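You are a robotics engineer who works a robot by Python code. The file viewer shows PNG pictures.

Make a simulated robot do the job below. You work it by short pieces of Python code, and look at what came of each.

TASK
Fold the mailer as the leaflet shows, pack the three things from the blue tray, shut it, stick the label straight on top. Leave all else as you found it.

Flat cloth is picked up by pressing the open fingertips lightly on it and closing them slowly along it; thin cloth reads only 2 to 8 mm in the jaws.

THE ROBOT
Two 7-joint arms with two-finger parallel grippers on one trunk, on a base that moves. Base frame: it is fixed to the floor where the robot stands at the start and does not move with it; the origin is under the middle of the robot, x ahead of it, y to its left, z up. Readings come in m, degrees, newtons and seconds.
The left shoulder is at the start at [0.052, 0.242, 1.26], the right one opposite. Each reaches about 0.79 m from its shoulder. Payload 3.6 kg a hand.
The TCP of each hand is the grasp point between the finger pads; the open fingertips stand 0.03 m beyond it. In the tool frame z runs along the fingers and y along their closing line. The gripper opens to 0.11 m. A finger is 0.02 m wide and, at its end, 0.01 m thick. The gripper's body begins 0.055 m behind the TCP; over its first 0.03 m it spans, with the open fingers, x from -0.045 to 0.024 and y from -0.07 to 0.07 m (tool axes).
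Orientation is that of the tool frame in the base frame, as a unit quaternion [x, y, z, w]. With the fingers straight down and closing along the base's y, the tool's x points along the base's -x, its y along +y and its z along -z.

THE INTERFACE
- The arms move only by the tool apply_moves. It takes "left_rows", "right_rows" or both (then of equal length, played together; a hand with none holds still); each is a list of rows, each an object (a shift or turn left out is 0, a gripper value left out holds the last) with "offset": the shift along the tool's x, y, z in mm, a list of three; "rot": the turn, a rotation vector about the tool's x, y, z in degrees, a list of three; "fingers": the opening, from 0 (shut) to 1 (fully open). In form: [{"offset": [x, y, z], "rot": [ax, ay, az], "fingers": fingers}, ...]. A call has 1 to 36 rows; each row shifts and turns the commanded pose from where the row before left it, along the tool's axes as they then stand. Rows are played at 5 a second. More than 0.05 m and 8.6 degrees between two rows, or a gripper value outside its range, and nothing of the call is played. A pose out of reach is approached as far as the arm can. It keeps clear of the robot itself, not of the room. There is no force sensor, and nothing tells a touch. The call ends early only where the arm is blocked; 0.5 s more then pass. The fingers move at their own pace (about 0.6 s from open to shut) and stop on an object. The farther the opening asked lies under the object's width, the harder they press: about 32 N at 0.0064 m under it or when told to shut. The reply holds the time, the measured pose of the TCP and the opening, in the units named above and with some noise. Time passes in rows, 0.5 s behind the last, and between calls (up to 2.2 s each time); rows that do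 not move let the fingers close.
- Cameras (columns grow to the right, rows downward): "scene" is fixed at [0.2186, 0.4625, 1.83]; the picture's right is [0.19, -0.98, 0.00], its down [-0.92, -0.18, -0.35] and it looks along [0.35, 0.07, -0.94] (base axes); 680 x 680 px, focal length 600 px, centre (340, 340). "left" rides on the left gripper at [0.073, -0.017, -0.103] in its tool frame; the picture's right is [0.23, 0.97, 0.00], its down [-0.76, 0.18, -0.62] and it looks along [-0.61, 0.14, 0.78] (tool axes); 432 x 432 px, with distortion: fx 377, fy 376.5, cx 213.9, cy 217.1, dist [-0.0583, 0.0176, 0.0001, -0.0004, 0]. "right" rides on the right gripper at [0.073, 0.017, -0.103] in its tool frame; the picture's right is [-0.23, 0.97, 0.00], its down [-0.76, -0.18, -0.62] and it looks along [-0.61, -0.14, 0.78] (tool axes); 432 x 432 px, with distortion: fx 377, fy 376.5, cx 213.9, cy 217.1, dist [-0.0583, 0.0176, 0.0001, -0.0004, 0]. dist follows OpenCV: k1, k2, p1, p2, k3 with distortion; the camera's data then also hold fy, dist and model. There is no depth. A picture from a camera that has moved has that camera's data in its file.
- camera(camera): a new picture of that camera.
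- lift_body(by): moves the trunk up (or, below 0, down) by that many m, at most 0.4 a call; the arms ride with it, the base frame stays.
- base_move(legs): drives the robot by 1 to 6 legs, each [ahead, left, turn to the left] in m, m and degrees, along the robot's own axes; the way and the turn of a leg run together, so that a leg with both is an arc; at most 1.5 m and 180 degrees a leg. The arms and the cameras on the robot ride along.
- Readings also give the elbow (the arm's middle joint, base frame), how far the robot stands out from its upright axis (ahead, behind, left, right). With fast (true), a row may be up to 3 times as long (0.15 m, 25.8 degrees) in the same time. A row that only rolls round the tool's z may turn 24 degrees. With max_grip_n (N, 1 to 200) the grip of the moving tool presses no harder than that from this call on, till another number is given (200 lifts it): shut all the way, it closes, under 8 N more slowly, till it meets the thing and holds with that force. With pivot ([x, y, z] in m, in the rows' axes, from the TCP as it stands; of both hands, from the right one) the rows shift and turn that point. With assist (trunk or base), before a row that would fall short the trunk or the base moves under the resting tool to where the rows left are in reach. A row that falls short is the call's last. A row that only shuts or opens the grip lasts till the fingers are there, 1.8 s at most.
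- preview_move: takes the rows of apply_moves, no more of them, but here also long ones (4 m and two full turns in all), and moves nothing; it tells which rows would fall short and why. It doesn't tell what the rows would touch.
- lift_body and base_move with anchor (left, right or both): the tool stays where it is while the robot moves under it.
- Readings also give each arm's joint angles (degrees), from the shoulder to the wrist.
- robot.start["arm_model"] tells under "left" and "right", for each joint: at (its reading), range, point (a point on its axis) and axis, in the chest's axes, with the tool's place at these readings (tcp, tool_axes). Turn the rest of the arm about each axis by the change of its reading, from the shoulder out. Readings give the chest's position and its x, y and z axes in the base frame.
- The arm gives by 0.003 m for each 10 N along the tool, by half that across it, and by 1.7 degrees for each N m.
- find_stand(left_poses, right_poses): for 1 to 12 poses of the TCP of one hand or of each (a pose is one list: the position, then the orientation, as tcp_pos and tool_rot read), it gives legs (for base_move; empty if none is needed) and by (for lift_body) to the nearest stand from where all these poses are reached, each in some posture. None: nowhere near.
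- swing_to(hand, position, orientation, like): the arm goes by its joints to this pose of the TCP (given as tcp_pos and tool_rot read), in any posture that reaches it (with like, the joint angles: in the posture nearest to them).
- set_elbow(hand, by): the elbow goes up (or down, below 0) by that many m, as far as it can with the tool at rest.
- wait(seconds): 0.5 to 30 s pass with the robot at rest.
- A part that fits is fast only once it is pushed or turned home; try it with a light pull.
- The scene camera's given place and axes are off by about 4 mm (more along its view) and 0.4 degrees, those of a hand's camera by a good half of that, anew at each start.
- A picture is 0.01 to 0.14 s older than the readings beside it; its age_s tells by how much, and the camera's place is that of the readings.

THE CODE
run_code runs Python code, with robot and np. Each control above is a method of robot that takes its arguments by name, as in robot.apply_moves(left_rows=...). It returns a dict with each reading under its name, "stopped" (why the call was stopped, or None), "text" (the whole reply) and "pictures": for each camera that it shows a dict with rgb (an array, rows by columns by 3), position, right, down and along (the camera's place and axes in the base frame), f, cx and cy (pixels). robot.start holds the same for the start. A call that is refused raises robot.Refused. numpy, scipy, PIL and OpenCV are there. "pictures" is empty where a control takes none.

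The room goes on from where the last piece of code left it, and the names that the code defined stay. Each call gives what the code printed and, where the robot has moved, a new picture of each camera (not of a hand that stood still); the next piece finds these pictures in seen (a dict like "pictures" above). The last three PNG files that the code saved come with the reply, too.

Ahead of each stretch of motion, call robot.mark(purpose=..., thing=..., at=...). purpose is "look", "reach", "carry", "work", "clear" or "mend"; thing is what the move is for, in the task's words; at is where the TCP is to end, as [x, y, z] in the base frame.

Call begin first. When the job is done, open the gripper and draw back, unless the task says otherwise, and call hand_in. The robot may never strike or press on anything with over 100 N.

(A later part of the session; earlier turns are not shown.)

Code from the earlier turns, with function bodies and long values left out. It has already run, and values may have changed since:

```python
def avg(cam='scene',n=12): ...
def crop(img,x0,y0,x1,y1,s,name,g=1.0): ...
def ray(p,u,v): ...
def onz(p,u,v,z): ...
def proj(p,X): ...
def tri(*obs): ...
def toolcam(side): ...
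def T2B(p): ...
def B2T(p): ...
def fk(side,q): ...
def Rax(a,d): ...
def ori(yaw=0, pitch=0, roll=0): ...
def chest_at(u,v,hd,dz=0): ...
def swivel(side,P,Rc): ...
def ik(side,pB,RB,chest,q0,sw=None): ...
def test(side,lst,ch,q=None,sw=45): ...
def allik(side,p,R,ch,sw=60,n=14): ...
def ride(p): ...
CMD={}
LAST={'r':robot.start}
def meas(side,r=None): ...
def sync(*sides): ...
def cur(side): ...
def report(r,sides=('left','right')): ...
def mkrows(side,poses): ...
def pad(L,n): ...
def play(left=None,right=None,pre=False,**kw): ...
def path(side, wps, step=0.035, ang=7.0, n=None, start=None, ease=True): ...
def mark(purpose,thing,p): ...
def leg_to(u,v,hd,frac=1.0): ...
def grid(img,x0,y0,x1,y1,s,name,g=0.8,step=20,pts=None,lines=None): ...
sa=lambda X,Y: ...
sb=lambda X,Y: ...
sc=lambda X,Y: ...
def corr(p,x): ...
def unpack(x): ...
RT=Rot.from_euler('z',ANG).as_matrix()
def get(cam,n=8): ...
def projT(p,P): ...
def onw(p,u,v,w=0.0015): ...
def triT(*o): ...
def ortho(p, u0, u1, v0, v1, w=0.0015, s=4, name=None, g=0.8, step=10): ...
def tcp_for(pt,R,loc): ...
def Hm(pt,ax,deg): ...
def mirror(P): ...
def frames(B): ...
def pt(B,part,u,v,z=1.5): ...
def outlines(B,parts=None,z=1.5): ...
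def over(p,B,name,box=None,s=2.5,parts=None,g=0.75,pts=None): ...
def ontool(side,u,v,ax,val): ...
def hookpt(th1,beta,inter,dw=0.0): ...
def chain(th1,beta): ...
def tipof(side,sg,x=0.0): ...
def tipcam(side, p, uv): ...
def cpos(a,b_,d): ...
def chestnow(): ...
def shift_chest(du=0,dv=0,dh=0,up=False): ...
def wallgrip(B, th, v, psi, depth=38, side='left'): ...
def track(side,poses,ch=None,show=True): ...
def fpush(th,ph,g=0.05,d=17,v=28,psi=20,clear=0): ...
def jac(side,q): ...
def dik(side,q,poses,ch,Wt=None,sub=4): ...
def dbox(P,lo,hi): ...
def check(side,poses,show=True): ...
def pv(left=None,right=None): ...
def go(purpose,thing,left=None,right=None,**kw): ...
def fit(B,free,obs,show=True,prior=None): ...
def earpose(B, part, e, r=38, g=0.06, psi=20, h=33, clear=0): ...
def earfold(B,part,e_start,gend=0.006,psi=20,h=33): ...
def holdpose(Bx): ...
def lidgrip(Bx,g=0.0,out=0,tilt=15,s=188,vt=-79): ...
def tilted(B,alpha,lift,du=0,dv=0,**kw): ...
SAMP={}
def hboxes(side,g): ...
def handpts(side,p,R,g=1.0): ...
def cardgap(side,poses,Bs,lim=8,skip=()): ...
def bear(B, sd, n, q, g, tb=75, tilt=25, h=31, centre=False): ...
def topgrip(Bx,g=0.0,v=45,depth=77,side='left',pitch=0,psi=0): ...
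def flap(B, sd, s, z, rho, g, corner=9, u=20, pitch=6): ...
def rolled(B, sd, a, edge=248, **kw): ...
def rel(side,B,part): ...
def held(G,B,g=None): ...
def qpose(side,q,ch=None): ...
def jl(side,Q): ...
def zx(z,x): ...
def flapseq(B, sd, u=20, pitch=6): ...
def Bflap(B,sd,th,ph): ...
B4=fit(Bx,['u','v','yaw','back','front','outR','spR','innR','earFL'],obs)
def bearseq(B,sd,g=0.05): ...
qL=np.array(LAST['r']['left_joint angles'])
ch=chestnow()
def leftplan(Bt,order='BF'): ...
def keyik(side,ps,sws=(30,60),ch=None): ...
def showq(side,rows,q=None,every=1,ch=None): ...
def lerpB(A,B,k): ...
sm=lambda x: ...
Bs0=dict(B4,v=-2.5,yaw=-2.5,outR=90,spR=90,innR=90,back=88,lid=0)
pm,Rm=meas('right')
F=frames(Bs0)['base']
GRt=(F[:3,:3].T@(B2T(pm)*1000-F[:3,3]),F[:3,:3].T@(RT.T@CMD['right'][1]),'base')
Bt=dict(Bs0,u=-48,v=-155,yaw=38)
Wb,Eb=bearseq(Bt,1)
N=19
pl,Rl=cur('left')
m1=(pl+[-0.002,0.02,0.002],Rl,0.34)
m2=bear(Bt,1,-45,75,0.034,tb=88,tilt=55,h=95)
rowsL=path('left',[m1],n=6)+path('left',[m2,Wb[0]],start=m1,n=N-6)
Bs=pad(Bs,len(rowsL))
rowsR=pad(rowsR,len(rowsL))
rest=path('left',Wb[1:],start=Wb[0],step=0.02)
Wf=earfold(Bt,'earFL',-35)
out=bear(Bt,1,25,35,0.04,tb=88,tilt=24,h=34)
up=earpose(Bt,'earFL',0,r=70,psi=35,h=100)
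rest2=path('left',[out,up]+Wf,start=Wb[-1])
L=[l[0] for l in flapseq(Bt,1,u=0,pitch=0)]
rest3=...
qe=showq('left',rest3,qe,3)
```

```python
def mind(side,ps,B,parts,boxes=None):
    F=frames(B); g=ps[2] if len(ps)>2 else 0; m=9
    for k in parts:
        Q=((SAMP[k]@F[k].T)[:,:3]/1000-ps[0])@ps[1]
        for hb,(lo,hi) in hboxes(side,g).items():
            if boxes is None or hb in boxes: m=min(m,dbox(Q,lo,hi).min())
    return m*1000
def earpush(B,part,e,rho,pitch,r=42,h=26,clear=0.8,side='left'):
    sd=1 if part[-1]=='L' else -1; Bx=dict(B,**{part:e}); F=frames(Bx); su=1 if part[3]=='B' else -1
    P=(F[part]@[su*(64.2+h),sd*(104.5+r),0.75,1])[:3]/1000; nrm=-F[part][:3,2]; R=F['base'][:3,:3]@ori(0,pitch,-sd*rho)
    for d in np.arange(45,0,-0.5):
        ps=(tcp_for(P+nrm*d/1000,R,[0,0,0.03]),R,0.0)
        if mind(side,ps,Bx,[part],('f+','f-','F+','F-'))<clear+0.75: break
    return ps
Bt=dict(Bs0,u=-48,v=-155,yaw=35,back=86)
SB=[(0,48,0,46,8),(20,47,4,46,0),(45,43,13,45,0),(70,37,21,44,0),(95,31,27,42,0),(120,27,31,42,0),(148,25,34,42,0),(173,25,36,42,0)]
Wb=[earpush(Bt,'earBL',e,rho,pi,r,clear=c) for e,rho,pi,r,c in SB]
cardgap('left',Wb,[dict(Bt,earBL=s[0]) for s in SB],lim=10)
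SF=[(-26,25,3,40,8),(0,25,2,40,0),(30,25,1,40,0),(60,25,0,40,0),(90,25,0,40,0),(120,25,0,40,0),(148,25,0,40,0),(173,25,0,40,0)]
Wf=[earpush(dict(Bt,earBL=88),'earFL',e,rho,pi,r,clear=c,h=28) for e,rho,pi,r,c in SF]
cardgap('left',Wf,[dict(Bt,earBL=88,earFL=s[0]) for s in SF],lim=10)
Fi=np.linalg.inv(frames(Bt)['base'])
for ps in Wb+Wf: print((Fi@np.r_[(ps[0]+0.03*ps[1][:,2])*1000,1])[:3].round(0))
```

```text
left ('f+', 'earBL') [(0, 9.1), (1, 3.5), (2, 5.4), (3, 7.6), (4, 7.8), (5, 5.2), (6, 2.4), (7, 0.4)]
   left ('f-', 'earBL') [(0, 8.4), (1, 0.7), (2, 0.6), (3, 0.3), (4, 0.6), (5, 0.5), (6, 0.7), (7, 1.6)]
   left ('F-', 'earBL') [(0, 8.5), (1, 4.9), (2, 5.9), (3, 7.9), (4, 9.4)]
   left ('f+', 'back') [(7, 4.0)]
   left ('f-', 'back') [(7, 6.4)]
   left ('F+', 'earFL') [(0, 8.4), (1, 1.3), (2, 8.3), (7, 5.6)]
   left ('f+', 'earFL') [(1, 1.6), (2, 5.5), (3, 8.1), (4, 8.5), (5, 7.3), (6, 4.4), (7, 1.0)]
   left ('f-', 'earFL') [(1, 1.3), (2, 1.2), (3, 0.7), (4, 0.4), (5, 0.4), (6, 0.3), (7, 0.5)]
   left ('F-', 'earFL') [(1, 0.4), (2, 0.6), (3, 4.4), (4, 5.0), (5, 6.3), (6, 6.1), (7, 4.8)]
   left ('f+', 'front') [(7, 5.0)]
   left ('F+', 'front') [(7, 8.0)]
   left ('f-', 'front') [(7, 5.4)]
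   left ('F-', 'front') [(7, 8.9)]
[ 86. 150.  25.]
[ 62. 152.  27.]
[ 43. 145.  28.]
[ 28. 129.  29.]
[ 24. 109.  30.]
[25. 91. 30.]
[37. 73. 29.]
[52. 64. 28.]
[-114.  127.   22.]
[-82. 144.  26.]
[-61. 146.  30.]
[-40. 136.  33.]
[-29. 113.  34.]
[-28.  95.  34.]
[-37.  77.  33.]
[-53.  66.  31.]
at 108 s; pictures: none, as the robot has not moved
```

```python
W0=earpush(Bt,'earBL',0,48,0,48,clear=12)
Bs=[];N=24
for i in range(N):
    kv=sm((i-0.8)/8); ky=sm((i-6.5)/10); lift=3*sm(i/2)*(1-sm((i-14)/3))
    Bs.append(dict(Bs0,v=Bs0['v']+(Bt['v']-Bs0['v'])*kv,u=Bs0['u']-6*kv+(Bt['u']-Bs0['u']+6)*ky,yaw=Bs0['yaw']+(Bt['yaw']-Bs0['yaw'])*ky,w=-1.2+lift,back=88-2*sm(i/3)))
rowsR=[held(GRt,Bx,0.0065/0.11) for Bx in Bs]
pl,Rl=cur('left')
m0=(pl+[0,0,0.003],Rl,0.34); m1=(pl+[0.002,0.022,0.022],Rl,0.34)
m2=(np.array([-0.035,0.075,0.18]),ori(-20,0,-26),0.1); m3=(W0[0]+[0.004,0.025,0.035],ori(25,0,-45),0.0)
rowsL=[m0]+path('left',[m1],start=m0,n=4,ease=False)+path('left',[m2,m3,W0],start=m1,ang=8.2)
print(len(rowsL)); qe=showq('left',rowsL,every=2); Bs=pad(Bs,len(rowsL)); rowsR=pad(rowsR,len(rowsL))
cardgap('left',rowsL,Bs,lim=12); pv(rowsL,rowsR)
rest=path('left',Wb[1:],start=W0,step=0.02); qe=showq('left',rest,qe,3)
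Fb=frames(Bt)['base']
def bp(B,u,v,z,rho,pitch,g=0.0,yaw=0):
    F=frames(B)['base']; R=F[:3,:3]@ori(yaw,pitch,rho); return (tcp_for((F@[u,v,z,1])[:3]/1000,R,[0,0,0.03]),R,g)
rest2=path('left',[bp(Bt,20,85,60,-25,30),bp(Bt,-20,125,85,-25,22),bp(Bt,-100,150,82,-25,10),bp(Bt,-122,135,50,-25,4)]+Wf,start=Wb[-1]); qe=showq('left',rest2,qe,3)
L=[l[0] for l in flapseq(Bt,1,u=0,pitch=0)]
rest3=path('left',[bp(Bt,-35,80,60,-25,0),bp(Bt,-20,130,100,-28,0),flap(Bt,1,250,100,36,0,u=0,pitch=0),flap(Bt,1,268,45,42,0,u=0,pitch=0),flap(Bt,1,228,35,42,0,u=0,pitch=0)]+L,start=Wf[-1]); qe=showq('left',rest3,qe,3)
check('left',rowsL+rest+rest2+rest3)
```

```text
24
0 [-0.012  0.036  0.205] [  84.    4.  -76.   59.  111. -114.  -36.] sw 74 E [-0.3   0.1   0.38]
2 [-0.011  0.047  0.215] [  85.    4.  -76.   57.  112. -115.  -37.] sw 74 E [-0.3   0.1   0.38]
4 [-0.01   0.058  0.224] [  86.    5.  -75.   56.  113. -116.  -38.] sw 74 E [-0.3   0.11  0.39]
6 [-0.011  0.062  0.223] [  87.    3.  -76.   50.  117. -118.  -31.] sw 74 E [-0.3   0.1   0.39]
8 [-0.015  0.068  0.218] [  88.    0.  -77.   41.  123. -121.  -22.] sw 75 E [-0.29  0.08  0.4 ]
10 [-0.02   0.072  0.21 ] [  88.   -2.  -77.   31.  129. -123.  -12.] sw 75 E [-0.28  0.07  0.4 ]
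12 [-0.026  0.074  0.198] [  87.   -4.  -77.   23.  133. -124.   -2.] sw 75 E [-0.28  0.06  0.39]
14 [-0.033  0.075  0.184] [  86.   -4.  -76.   20.  137. -124.    8.] sw 74 E [-0.28  0.07  0.38]
16 [-0.042  0.075  0.166] [  81.    6.  -75.   35.  138. -115.   21.] sw 73 E [-0.31  0.11  0.36]
18 [-0.054  0.072  0.136] [  74.   16.  -73.   49.  135. -101.   28.] sw 72 E [-0.35  0.14  0.33]
20 [-0.067  0.068  0.098] [ 66.  22. -71.  59. 130. -85.  32.] sw 71 E [-0.39  0.16  0.29]
22 [-0.074  0.049  0.055] [ 57.  26. -70.  67. 122. -66.  35.] sw 70 E [-0.43  0.16  0.26]
23 [-0.075  0.04   0.044] [ 55.  26. -70.  69. 119. -61.  36.] sw 69 E [-0.43  0.16  0.25]
   left ('f+', 'lid') [(0, 8.5), (1, 7.1), (2, 4.3), (3, 2.9), (4, 10.4)]
   left ('f+', 'tuck') [(0, 7.5), (1, 5.8), (2, 2.4), (3, 0.2)]
   left ('F+', 'tuck') [(0, 3.7), (1, 1.8), (2, 0.0), (3, 0.0)]
   left ('body', 'tuck') [(0, 11.6)]
   left ('box', 'tuck') [(0, 11.6)]
   left ('f+', 'wingL') [(3, 6.3)]
left {'table': (0.036, 23, 14), 'Lwall': (0.052, 20, 10)} q min [  55   -5  -77   20  111 -124  -38] max [ 88  26 -70  69 138 -61  36] end elbow [-0.43  0.16  0.25]
right {} q min [  65   22  -97   94 -150   84 -145] max [  73   50  -90  121 -134   97  -95] end elbow [ 0.01 -0.52  0.34]
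24 rows: every row is in reach
0 [-0.082  0.035  0.044] [ 54.  28. -71.  73. 117. -59.  37.] sw 70 E [-0.44  0.16  0.25]
3 [-0.113 -0.004  0.049] [ 52.  35. -77.  96.  81. -45.  58.] sw 73 E [-0.48  0.18  0.25]
6 [-0.103 -0.058  0.051] [ 46.  26. -76. 105.  43. -66.  91.] sw 60 E [-0.46  0.13  0.21]
9 [-0.062 -0.072  0.048] [ 46.  17. -77.  98.  34. -68.  93.] sw 56 E [-0.43  0.1   0.2 ]
0 [-0.072 -0.072  0.059] [ 47.  19. -76. 101.  38. -71.  94.] sw 56 E [-0.43  0.11  0.2 ]
3 [-0.152 -0.06   0.109] [ 49.  30. -72. 120.  61. -86. 102.] sw 60 E [-0.47  0.16  0.23]
6 [-0.233 -0.098  0.092] [ 45.  34. -75. 129.  72. -91. 110.] sw 60 E [-0.5   0.16  0.22]
9 [-0.192 -0.061  0.055] [ 47.  33. -73. 112.  80. -83.  95.] sw 63 E [-0.48  0.16  0.23]
12 [-0.131 -0.108  0.058] [ 51.  19. -74. 100.  81. -85.  97.] sw 58 E [-0.42  0.12  0.22]
13 [-0.137 -0.121  0.057] [ 50.  18. -75. 101.  79. -85. 100.] sw 57 E [-0.42  0.12  0.22]
0 [-0.133 -0.114  0.068] [ 52.  19. -74. 102.  82. -86. 100.] sw 58 E [-0.41  0.12  0.23]
3 [-0.15  -0.042  0.125] [ 56.  31. -68. 109.  94. -87.  94.] sw 63 E [-0.45  0.17  0.26]
6 [-0.198  0.058  0.12 ] [ 48.  48. -58. 109. 105. -79.  70.] sw 69 E [-0.54  0.2   0.27]
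9 [-0.21   0.076  0.054] [ 37.  47. -54.  98. 108. -69.  48.] sw 70 E [-0.57  0.19  0.24]
12 [-0.164  0.01   0.106] [ 45.  40. -58. 105. 101. -72.  67.] sw 64 E [-0.52  0.18  0.24]
15 [-0.11  -0.067  0.09 ] [ 47.  25. -63.  98.  90. -71.  75.] sw 56 E [-0.45  0.14  0.22]
18 [-0.105 -0.073  0.061] [ 55.  18. -73.  92.  86. -87.  92.] sw 60 E [-0.4   0.12  0.24]
21 [-0.106 -0.072  0.055] [  63.    9.  -82.   84.   92. -104.  107.] sw 67 E [-0.35  0.1   0.27]
22 [-0.107 -0.071  0.055] [  64.    7.  -84.   83.   93. -107.  109.] sw 68 E [-0.34  0.09  0.27]
left {'table': (0.036, 23, 14), 'Lwall': (0.031, 55, 5)} q min [  37   -5  -84   20   34 -124  -38] max [ 88  50 -54 130 138 -45 110] end elbow [-0.34  0.09  0.27]
at 108 s; pictures: scene
```

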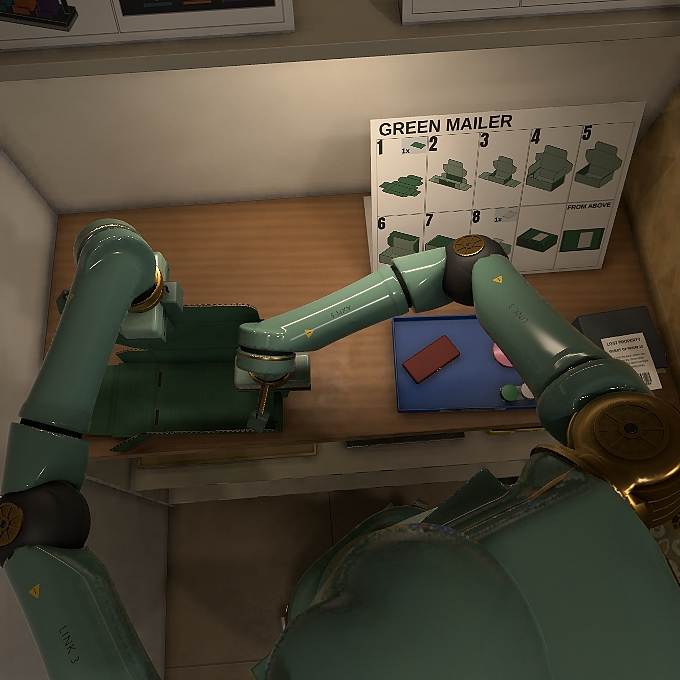

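```python
rowsR=[held(GRt,Bx,0.0042/0.11) for Bx in Bs]
m0=(pl+[0.004,0,0.003],Rl,0.6); m1=(pl+[0.008,0.022,0.018],Rl,0.6)
m2=(np.array([-0.055,0.085,0.165]),ori(-20,0,-26),0.1); m3=(W0[0]+[0.004,0.025,0.035],ori(25,0,-45),0.0)
rowsL=[m0,m0]+path('left',[m1],start=m0,n=4,ease=False)+path('left',[m2,m3,W0],start=m1,ang=8.2)
Bs2=pad([Bs[0]]+Bs,len(rowsL)); rowsR=pad([rowsR[0]]+rowsR,len(rowsL))
cardgap('left',rowsL,Bs2,lim=12); cardgap('left',rowsL,[dict(b,back=82,lid=-3) for b in Bs2[6:7]*6+Bs2[6:]],lim=8)
r=go('carry','mailer',left=rowsL,right=rowsR)
pS=get('scene');pL=get('left');pR=get('right')
over(pS,Bt,'s.png',box=(130,230,430,530),s=3);over(pL,Bt,'l.png',box=(0,0,432,432),s=2);over(pR,Bt,'r.png',box=(0,0,432,432),s=2)
```

```text
left ('body', 'tuck') [(0, 11.4), (1, 11.4)]
   left ('box', 'tuck') [(0, 11.4), (1, 11.4)]
   left ('f+', 'wingL') [(0, 3.4), (1, 3.4), (2, 6.4)]
left {'table': (0.036, 24, 14), 'Lwall': (0.048, 20, 10)} q min [  57    3  -79   37  111 -122  -40] max [ 87  27 -73  69 139 -59  35] end elbow [-0.43  0.16  0.25]
right {} q min [  65   22  -97   94 -150   84 -145] max [  73   50  -90  121 -134   97  -95] end elbow [ 0.01 -0.52  0.34]
25 rows: every row is in reach
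t 113.6 stopped: None
  left tcp [-0.0732  0.0398  0.045 ] err mm [1.3 0.  1.1] deg [0.2 0.3 0. ] w 0.0 elbow [-0.432  0.159  0.253] q [ 56  27 -72  69 120 -60  36]
  right tcp [ 0.0115 -0.2381  0.0502] err mm [ 0.   2.7 -1.1] deg [-0.3 -0.2 -0. ] w 0.0083 elbow [ 0.013 -0.516  0.345] q [  75   47  -98  103 -133   83 -144]
at 114 s; pictures: scene, right, left, s.png, l.png, r.png
```

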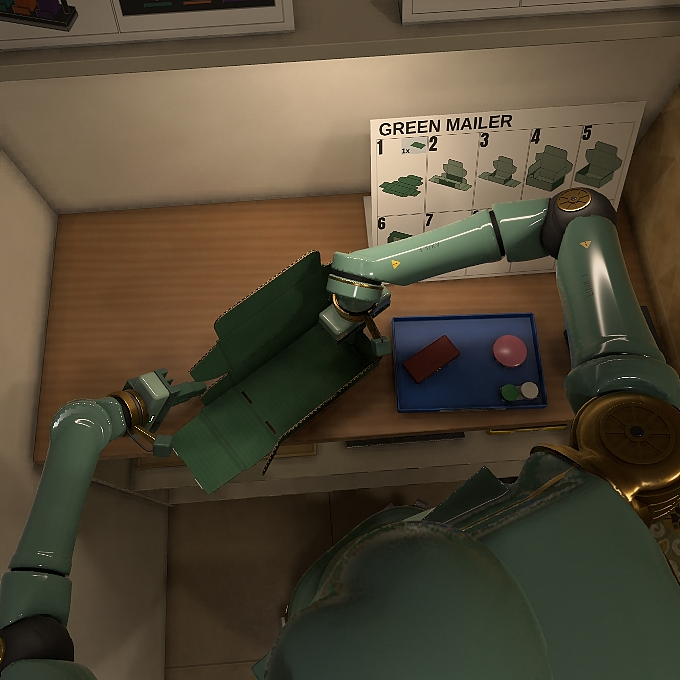

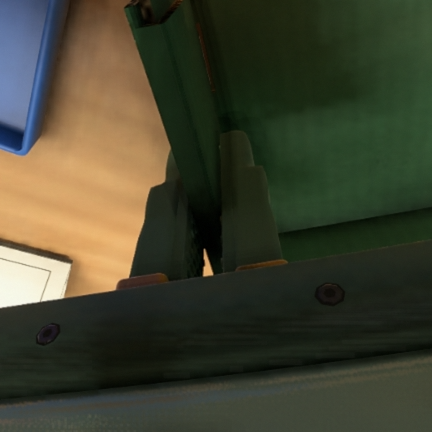

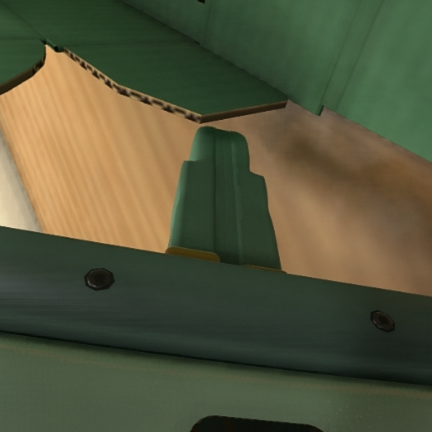

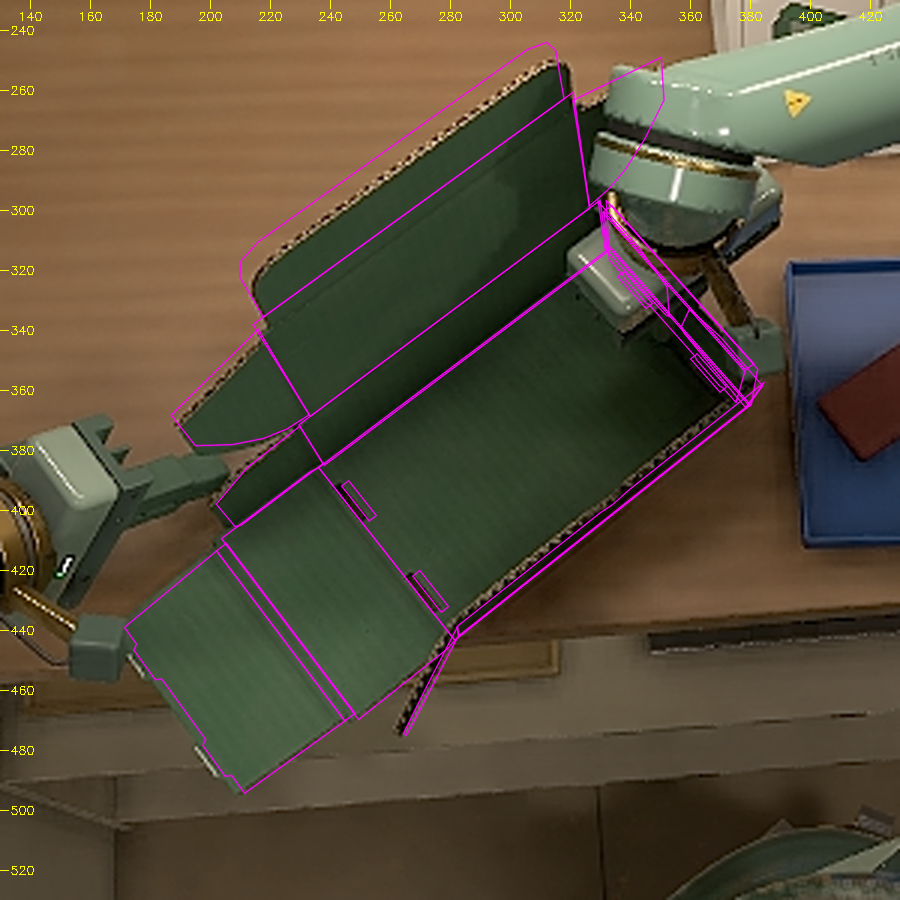

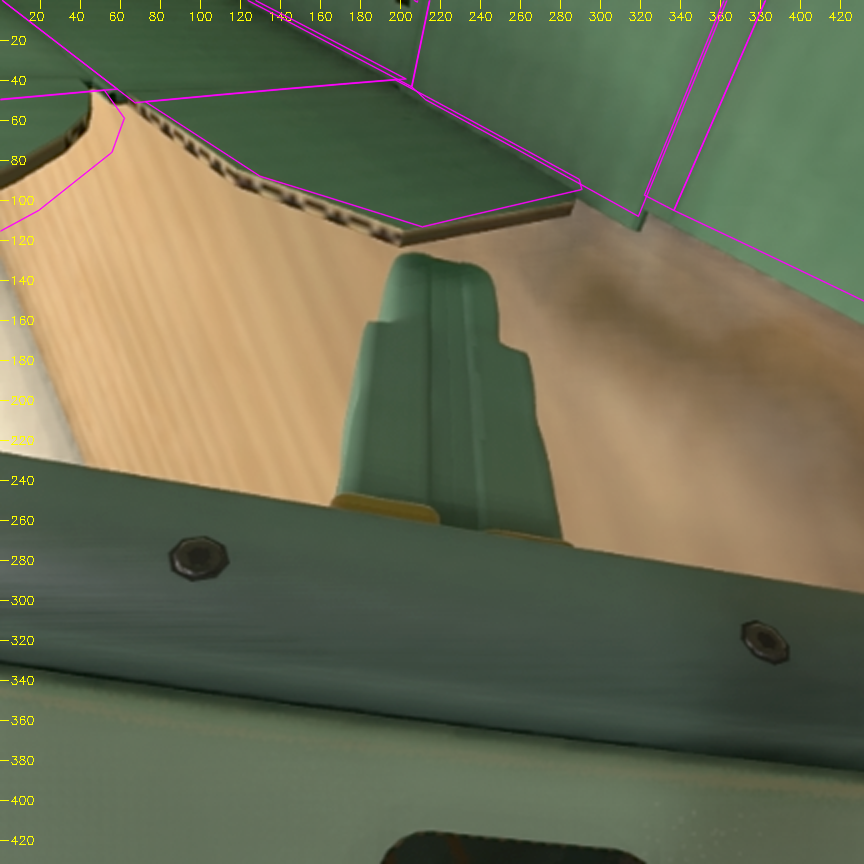

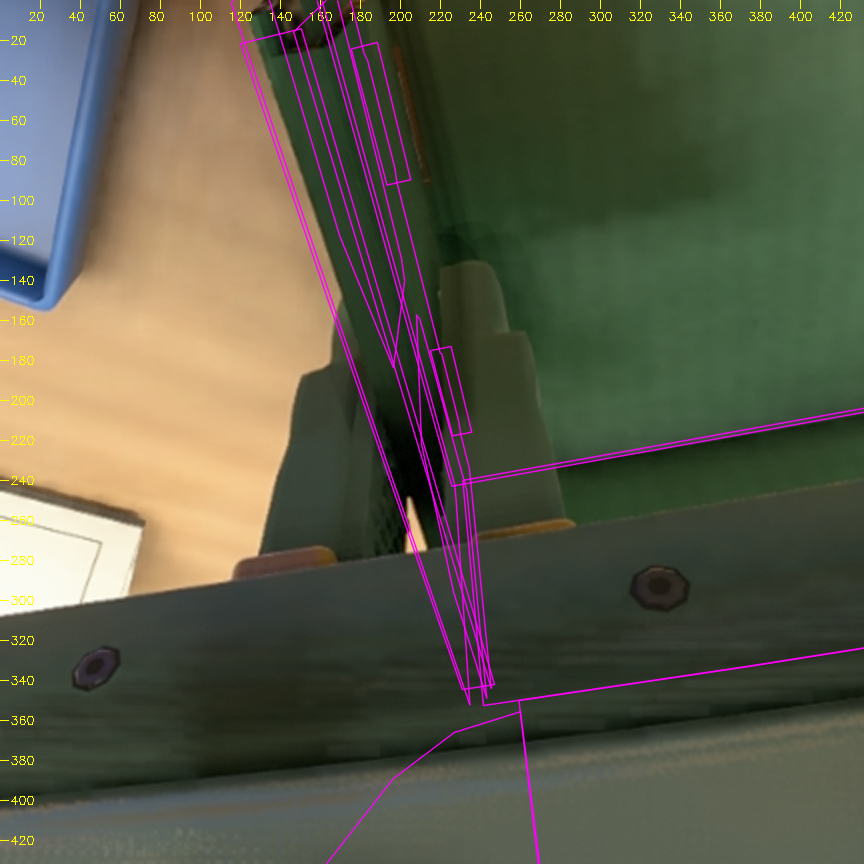

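```python
over(pS,None,'s.png',box=(160,330,340,510),s=5.5,g=0.6);over(pS,None,'s2.png',box=(250,240,400,420),s=5.5,g=0.55)
```

```text
at 114 s; pictures: s.png, s2.png
```

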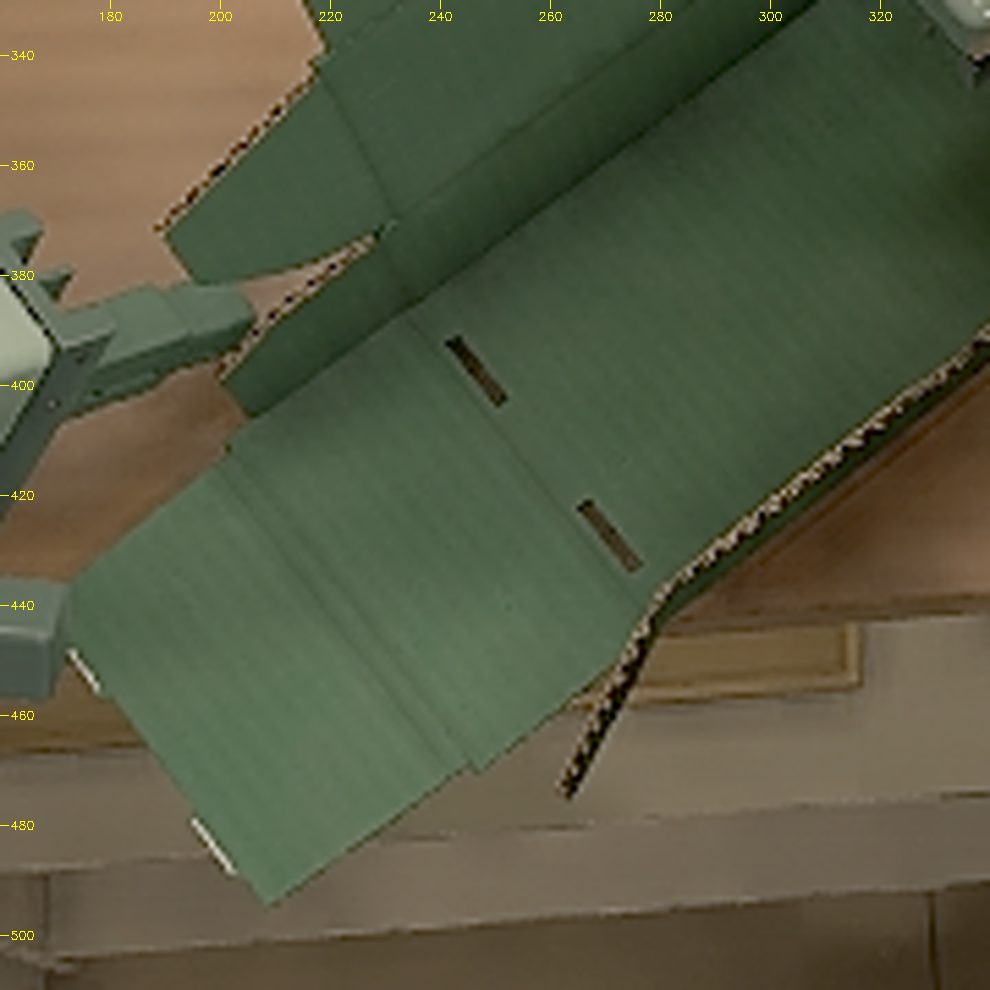

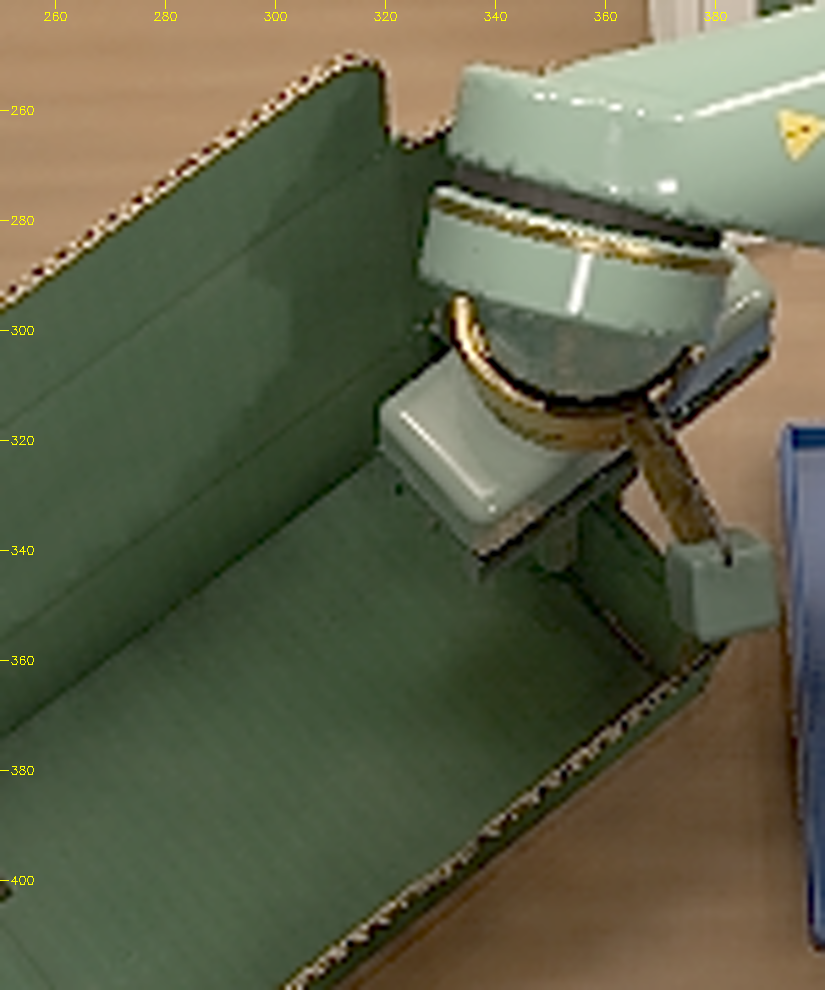

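```python
obs=[(pS,'base',(47,101.5),(242,391.5)),(pS,'base',(20.5,101.5),(251.3,403.3)),(pS,'base',(-20.5,101.5),(266,421.3)),(pS,'base',(-47,101.5),(275.7,433.5)),
(pS,'innL',(-58,245),(208.7,494.7)),(pS,'outL',(-65.3,174.5),(246.7,470.5)),(pS,'outL',(65.3,174.5),(200.7,410.8)),
(pS,'wingL',(228,154,.75),(189,371.7)),(pS,'wingL',(185,154,.75),(195.5,381.5)),(pS,'lid',(254,94,.75),(219,339.5)),(pS,'lid',(254,-94,.75),(321.5,265.5)),
(pS,'tuck',((314,-70,.75),(314,70,.75)),(260,288)),(pS,'tuck',((314,-70,.75),(314,70,.75)),(300,258.7)),
(pS,'front',((-129.7,-100,.75),(-129.7,100,.75)),(290,430)),(pS,'front',((-129.7,-100,.75),(-129.7,100,.75)),(360,374.3)),(pS,'earFL',(-112,164.5,.75),(262.8,474.3)),
(pS,'back',((130,-100),(130,100)),(250,356)),(pS,'base',((63,-100),(63,100)),(250,374)),(pS,'base',((63,-100),(63,100)),(310,328.5)),
(pL,'earBL',(111.5,164.5,.75),(201,120)),(pL,'earBL',(125.5,140,.75),(124,93)),(pL,'outL',(65.3,174.5,0.75),(319,115)),(pL,'earBL',(70,164,.75),(287,103)),
(pR,'base',((63,-100),(63,100)),(283,233)),(pR,'base',((63,-100),(63,100)),(430,207))]
B5=fit(Bt,['u','v','yaw','back','lid','front','earFL','earBL','rol','w'],obs,prior={'rol':1,'w':1})
over(pS,B5,'s.png',box=(130,230,430,530),s=3);over(pL,B5,'l.png',box=(0,0,432,432),s=2)
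Wb=[earpush(B5,'earBL',e,rho,pi,r,clear=c) for e,rho,pi,r,c in SB[1:-1]+[(174,25,36,42,0)]]
rowsL=path('left',Wb,step=0.018); cardgap('left',Wb,[dict(B5,earBL=s[0]) for s in SB[1:]],lim=12,skip=('earBL',)); pv(rowsL)
```

```text
{'u': -48.7, 'v': -151.52, 'yaw': 35.21, 'back': 87.62, 'lid': 2.12, 'front': 83.41, 'earFL': -25.27, 'earBL': -0.49, 'rol': 1.21, 'w': 0.04} res [ 0.6 -0.3  0.6 -0.5  0.5 -0.1  0.4 -0.3  0.1  0.   0.5 -0.5  0.4 -1.2 -0.3 -1.1 -0.3 -1.8  0.6 -0.2  0.7 -0.1 -0.2  0.6 -0.   0.2  0.2 -0.4 -0.1  0.4  0.9
  3.3  0.8 -2.1 -0.6  0.3  0.1  1.9  0.2  0.2 -0.9]
   left ('f+', 'back') [(6, 3.3)]
   left ('f-', 'back') [(6, 5.6)]
   left ('cam', 'earFL') [(6, 11.9)]
left {'table': (0.038, 0, 18), 'Lwall': (0.052, 3, 5)} q min [ 48  18 -80  72  36 -71  37] max [ 56  36 -73 106 118 -45  97] end elbow [-0.42  0.11  0.21]
11 rows: every row is in reach
at 114 s; pictures: scene, s.png, l.png
```

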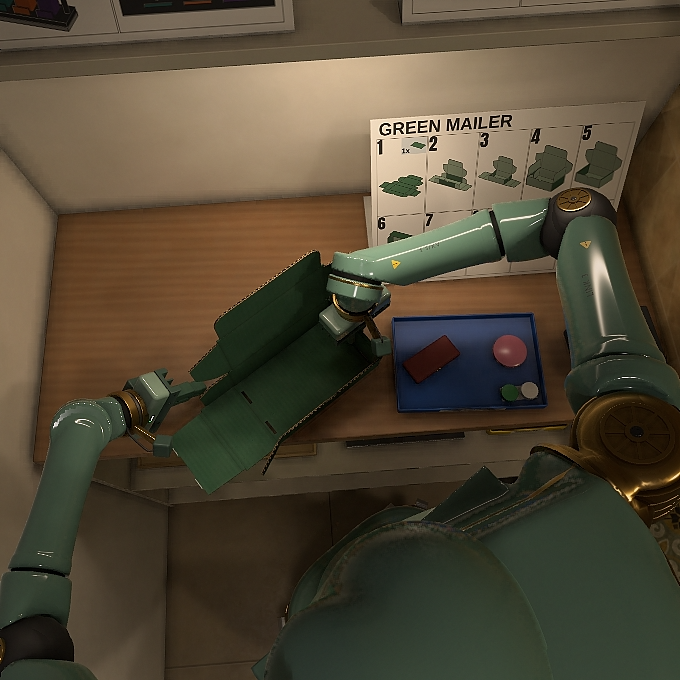

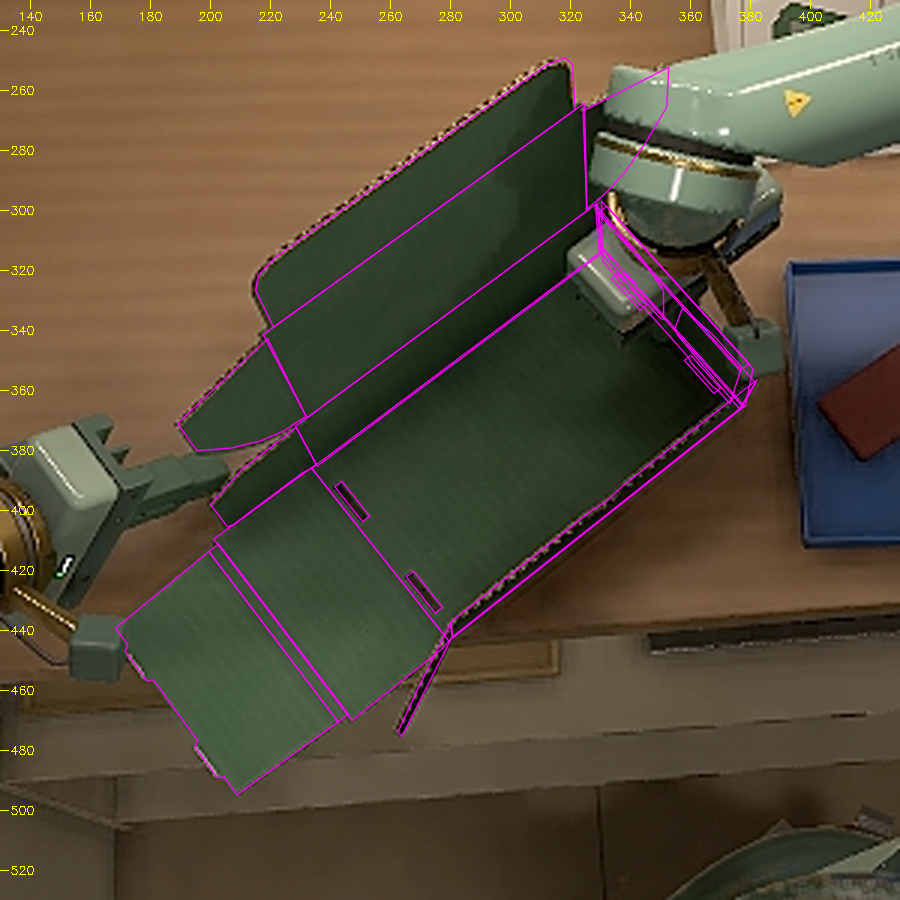

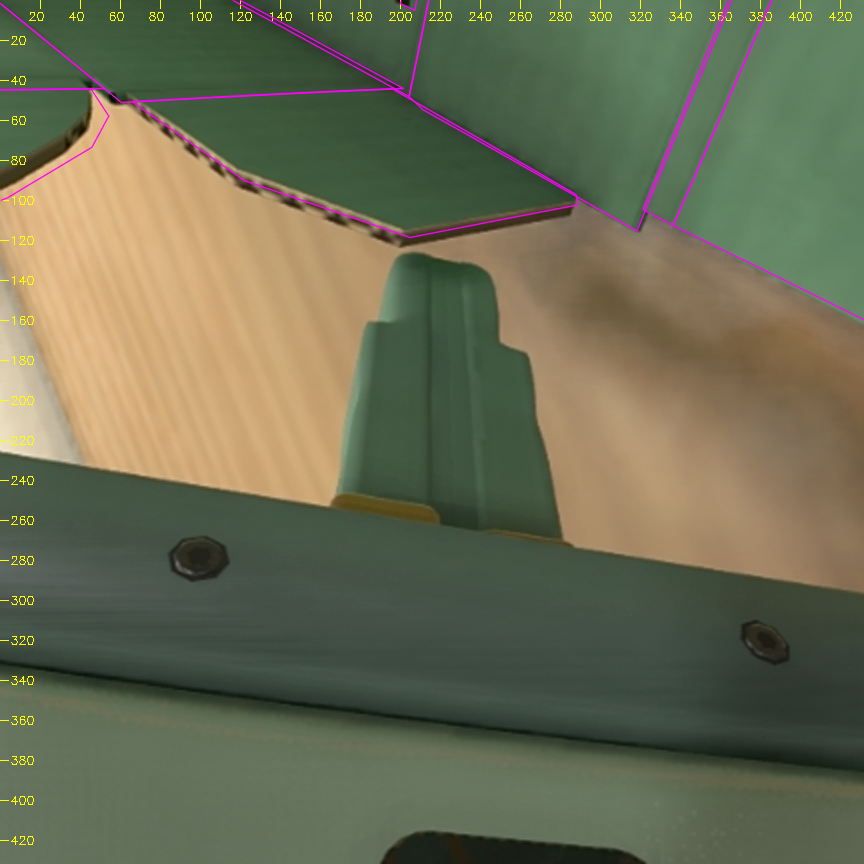

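```python
r=go('work','left back ear of the mailer',left=rowsL)
pS=get('scene');pL=get('left'); Bx=dict(B5,earBL=174)
over(pS,Bx,'s.png',box=(130,230,430,530),s=3);over(pL,Bx,'l.png',box=(0,0,432,432),s=2)
```

```text
left {'table': (0.038, 0, 18), 'Lwall': (0.052, 3, 5)} q min [ 48  18 -80  72  36 -71  37] max [ 56  36 -73 106 118 -45  97] end elbow [-0.42  0.11  0.21]
11 rows: every row is in reach
t 116.3 stopped: None
  left tcp [-0.0626 -0.0685  0.0524] err mm [0.1 0.8 1.5] deg [0.1 0.3 0.1] w 0.0 elbow [-0.41   0.118  0.221] q [ 51  18 -82  98  36 -69  98]
  right tcp [ 0.012  -0.2378  0.0501] err mm [ 0.5  2.9 -1.2] deg [-0.3 -0.2 -0.6] w 0.0084 elbow [ 0.012 -0.515  0.341] q [  74   47  -97  103 -134   84 -145]
at 116 s; pictures: scene, left, s.png, l.png
```

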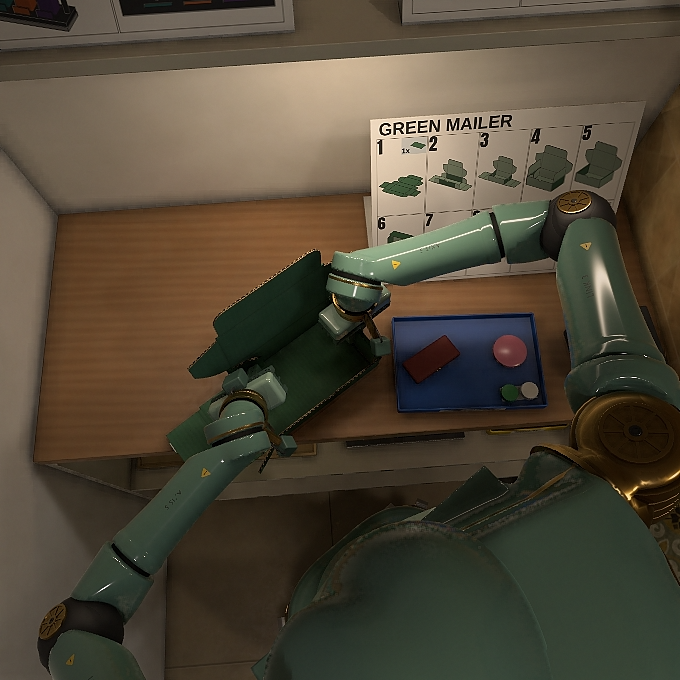

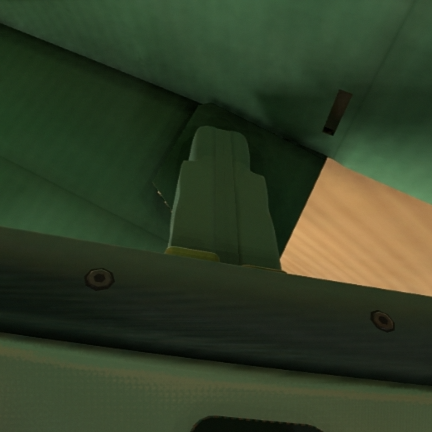

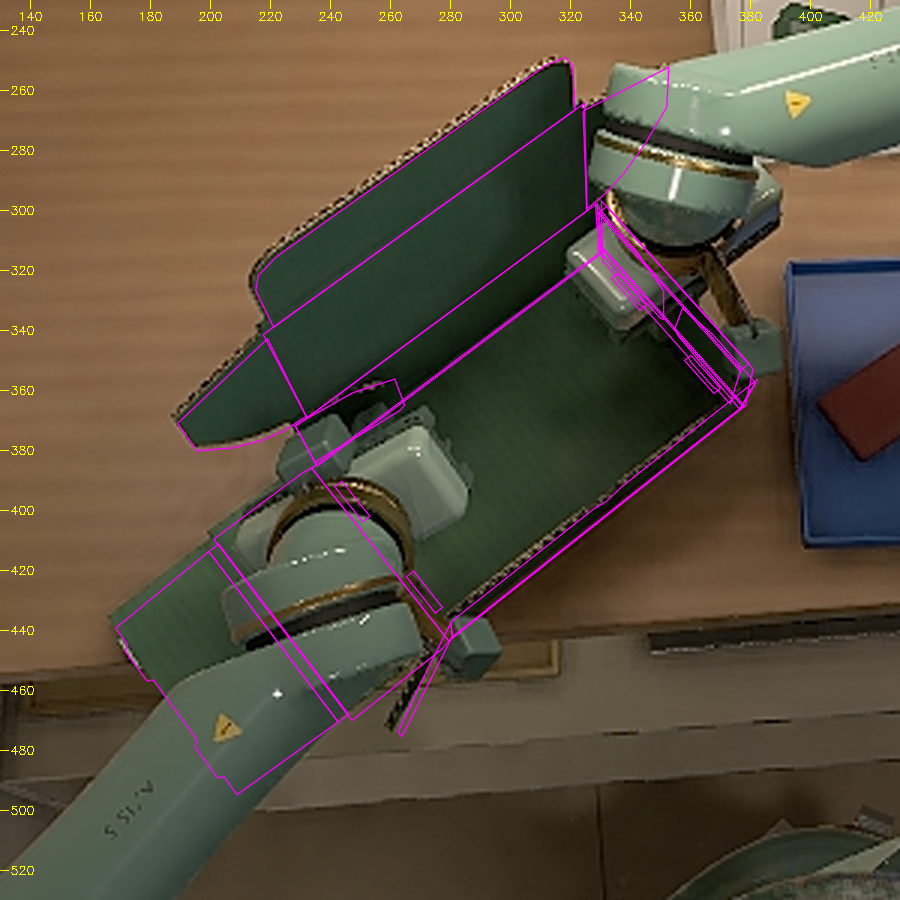

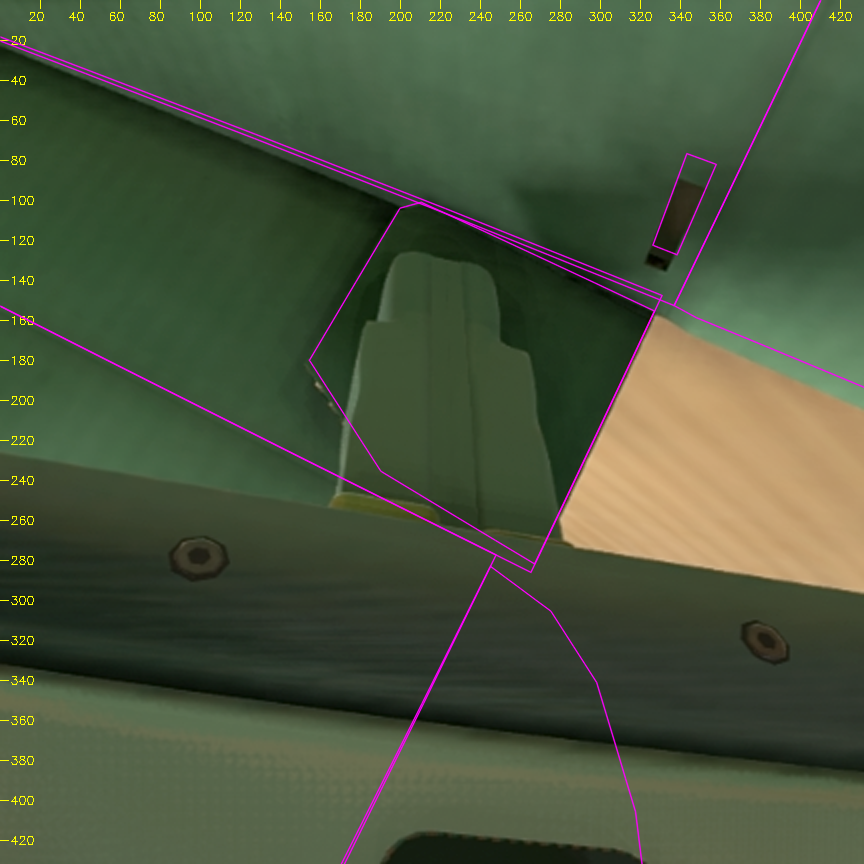

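```python
B6=dict(B5,earBL=86,yaw=34.8)
SF=[(-25,25,3,40,11),(0,25,2,40,0),(30,25,1,40,0),(60,25,0,40,0),(90,25,0,40,0),(120,25,0,40,0),(148,25,0,40,0),(175,25,0,41,0)]
Wf=[earpush(dict(B6,front=83.4 if e<130 else 81),'earFL',e,rho,pi,r,clear=c,h=27) for e,rho,pi,r,c in SF]
ex=frames(B6)['base'][:3,0]; Wf[-1]=(Wf[-1][0]-0.003*ex,Wf[-1][1],0.0)
rowsA=path('left',[bp(B6,28,74,48,-25,32),bp(B6,-5,100,82,-25,24),bp(B6,-95,135,86,-25,10),bp(B6,-122,128,58,-25,4),Wf[0]],step=0.035)
rowsB=path('left',Wf[1:],start=Wf[0],step=0.02)
cardgap('left',rowsA,B6,lim=10); cardgap('left',Wf,[dict(B6,earFL=s[0]) for s in SF],lim=10,skip=('earFL',))
if pv(rowsA+rowsB):
    mark('reach','left front ear of the mailer',rowsA[-1][0]); r=play(left=rowsA)
    pS=get('scene');pL=get('left')
    over(pS,B6,'s.png',box=(130,230,430,530),s=3);over(pL,B6,'l.png',box=(0,0,432,432),s=2)
```

```text
left ('F+', 'earBL') [(0, 7.9)]
   left ('f+', 'front') [(7, 0.0)]
   left ('F+', 'front') [(7, 2.1)]
   left ('f-', 'front') [(7, 0.3)]
   left ('F-', 'front') [(7, 2.8)]
left {'Lwall': (0.059, 5, 5)} q min [ 48  19 -82  99  39 -90  93] max [ 56  34 -77 129  86 -71 114] end elbow [-0.41  0.13  0.24]
20 rows: every row is in reach
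t 118.6 stopped: None
  left tcp [-0.2217 -0.1049  0.0533] err mm [ 1.1 -0.5  1.1] deg [-0.  -0.2 -0.1] w 0.0 elbow [-0.476  0.157  0.224] q [ 48  32 -81 120  71 -84 107]
  right tcp [ 0.0115 -0.2381  0.0502] err mm [ 0.   2.7 -1.1] deg [-0.3 -0.1 -0. ] w 0.0083 elbow [ 0.012 -0.515  0.341] q [  74   47  -97  103 -134   84 -145]
at 119 s; pictures: scene, left, s.png, l.png
```

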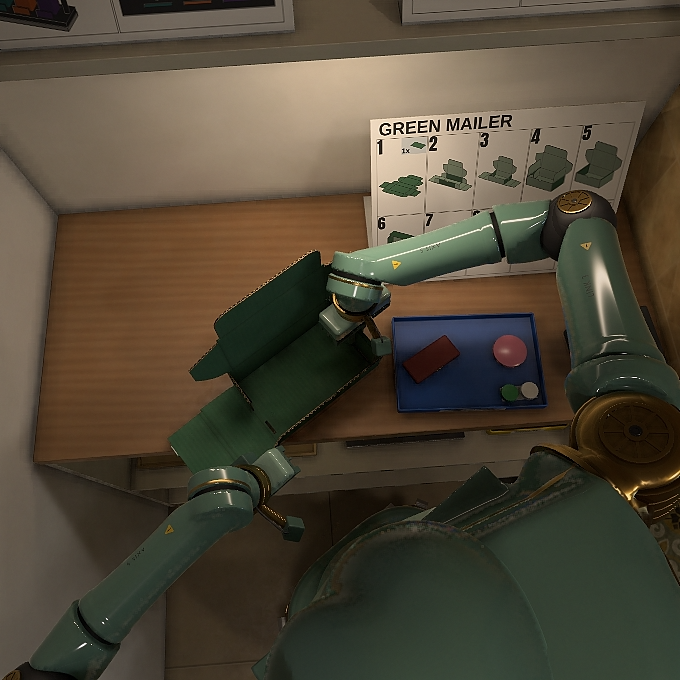

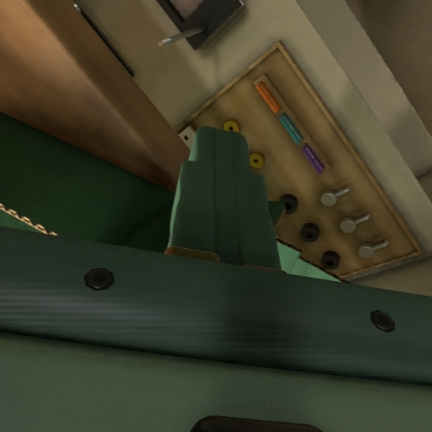

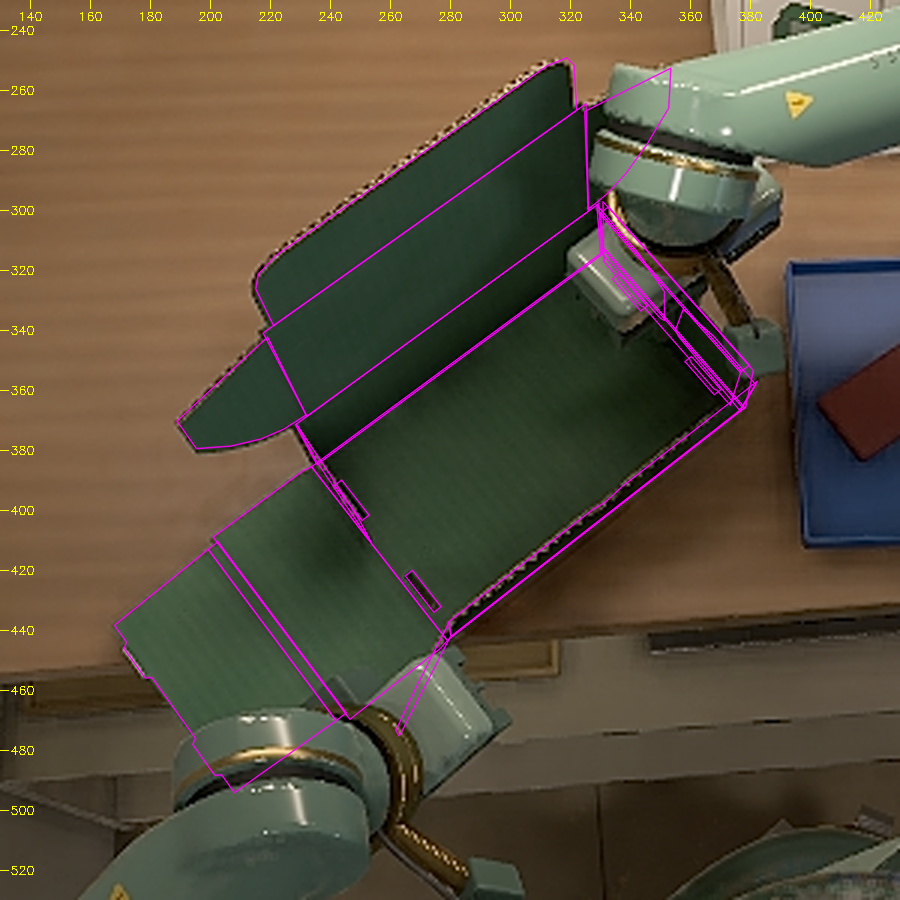

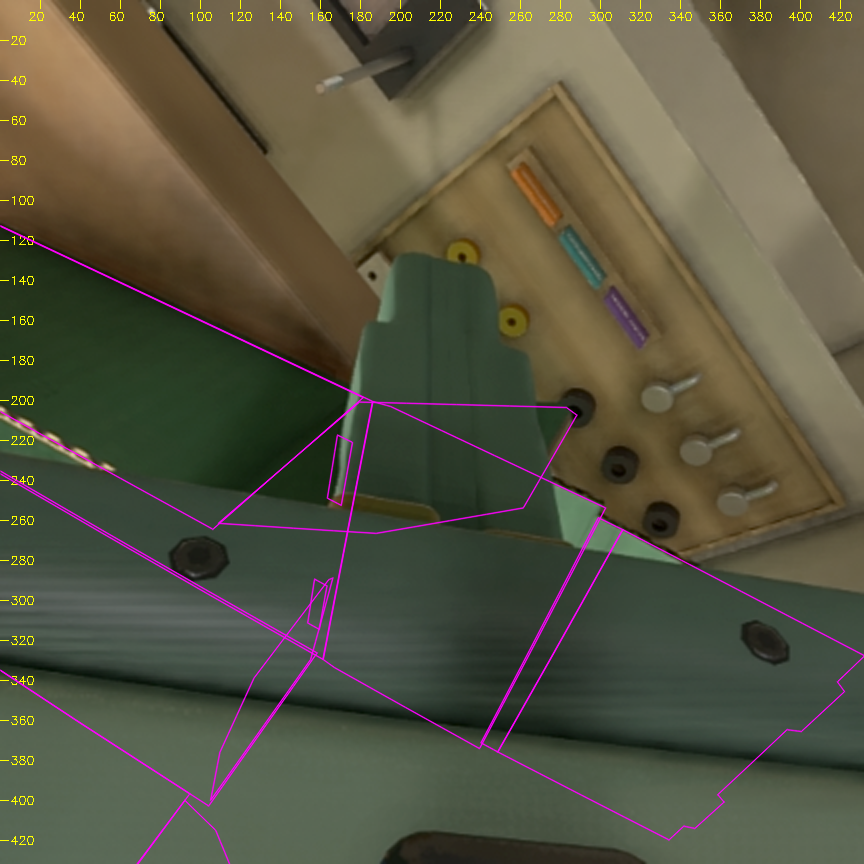

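```python
r=go('work','left front ear of the mailer',left=rowsB)
pS=get('scene');pL=get('left'); Bx=dict(B6,earFL=174,earBL=89)
over(pS,Bx,'s.png',box=(130,230,430,530),s=3);over(pL,Bx,'l.png',box=(0,0,432,432),s=2)
```

```text
left {} q min [ 48  19 -81  99  72 -83  93] max [ 56  34 -77 119  86 -80 106] end elbow [-0.41  0.13  0.23]
11 rows: every row is in reach
t 121.2 stopped: None
  left tcp [-0.1377 -0.1213  0.0598] err mm [1.7 0.6 1.3] deg [ 0.2 -0.1  0.2] w 0.0 elbow [-0.405  0.126  0.234] q [ 55  18 -80 102  80 -83 103]
  right tcp [ 0.0109 -0.2384  0.0501] err mm [-0.6  2.4 -1.2] deg [-0.3 -0.1  0.5] w 0.0084 elbow [ 0.012 -0.515  0.341] q [  74   47  -97  103 -134   84 -146]
at 121 s; pictures: scene, left, s.png, l.png
```

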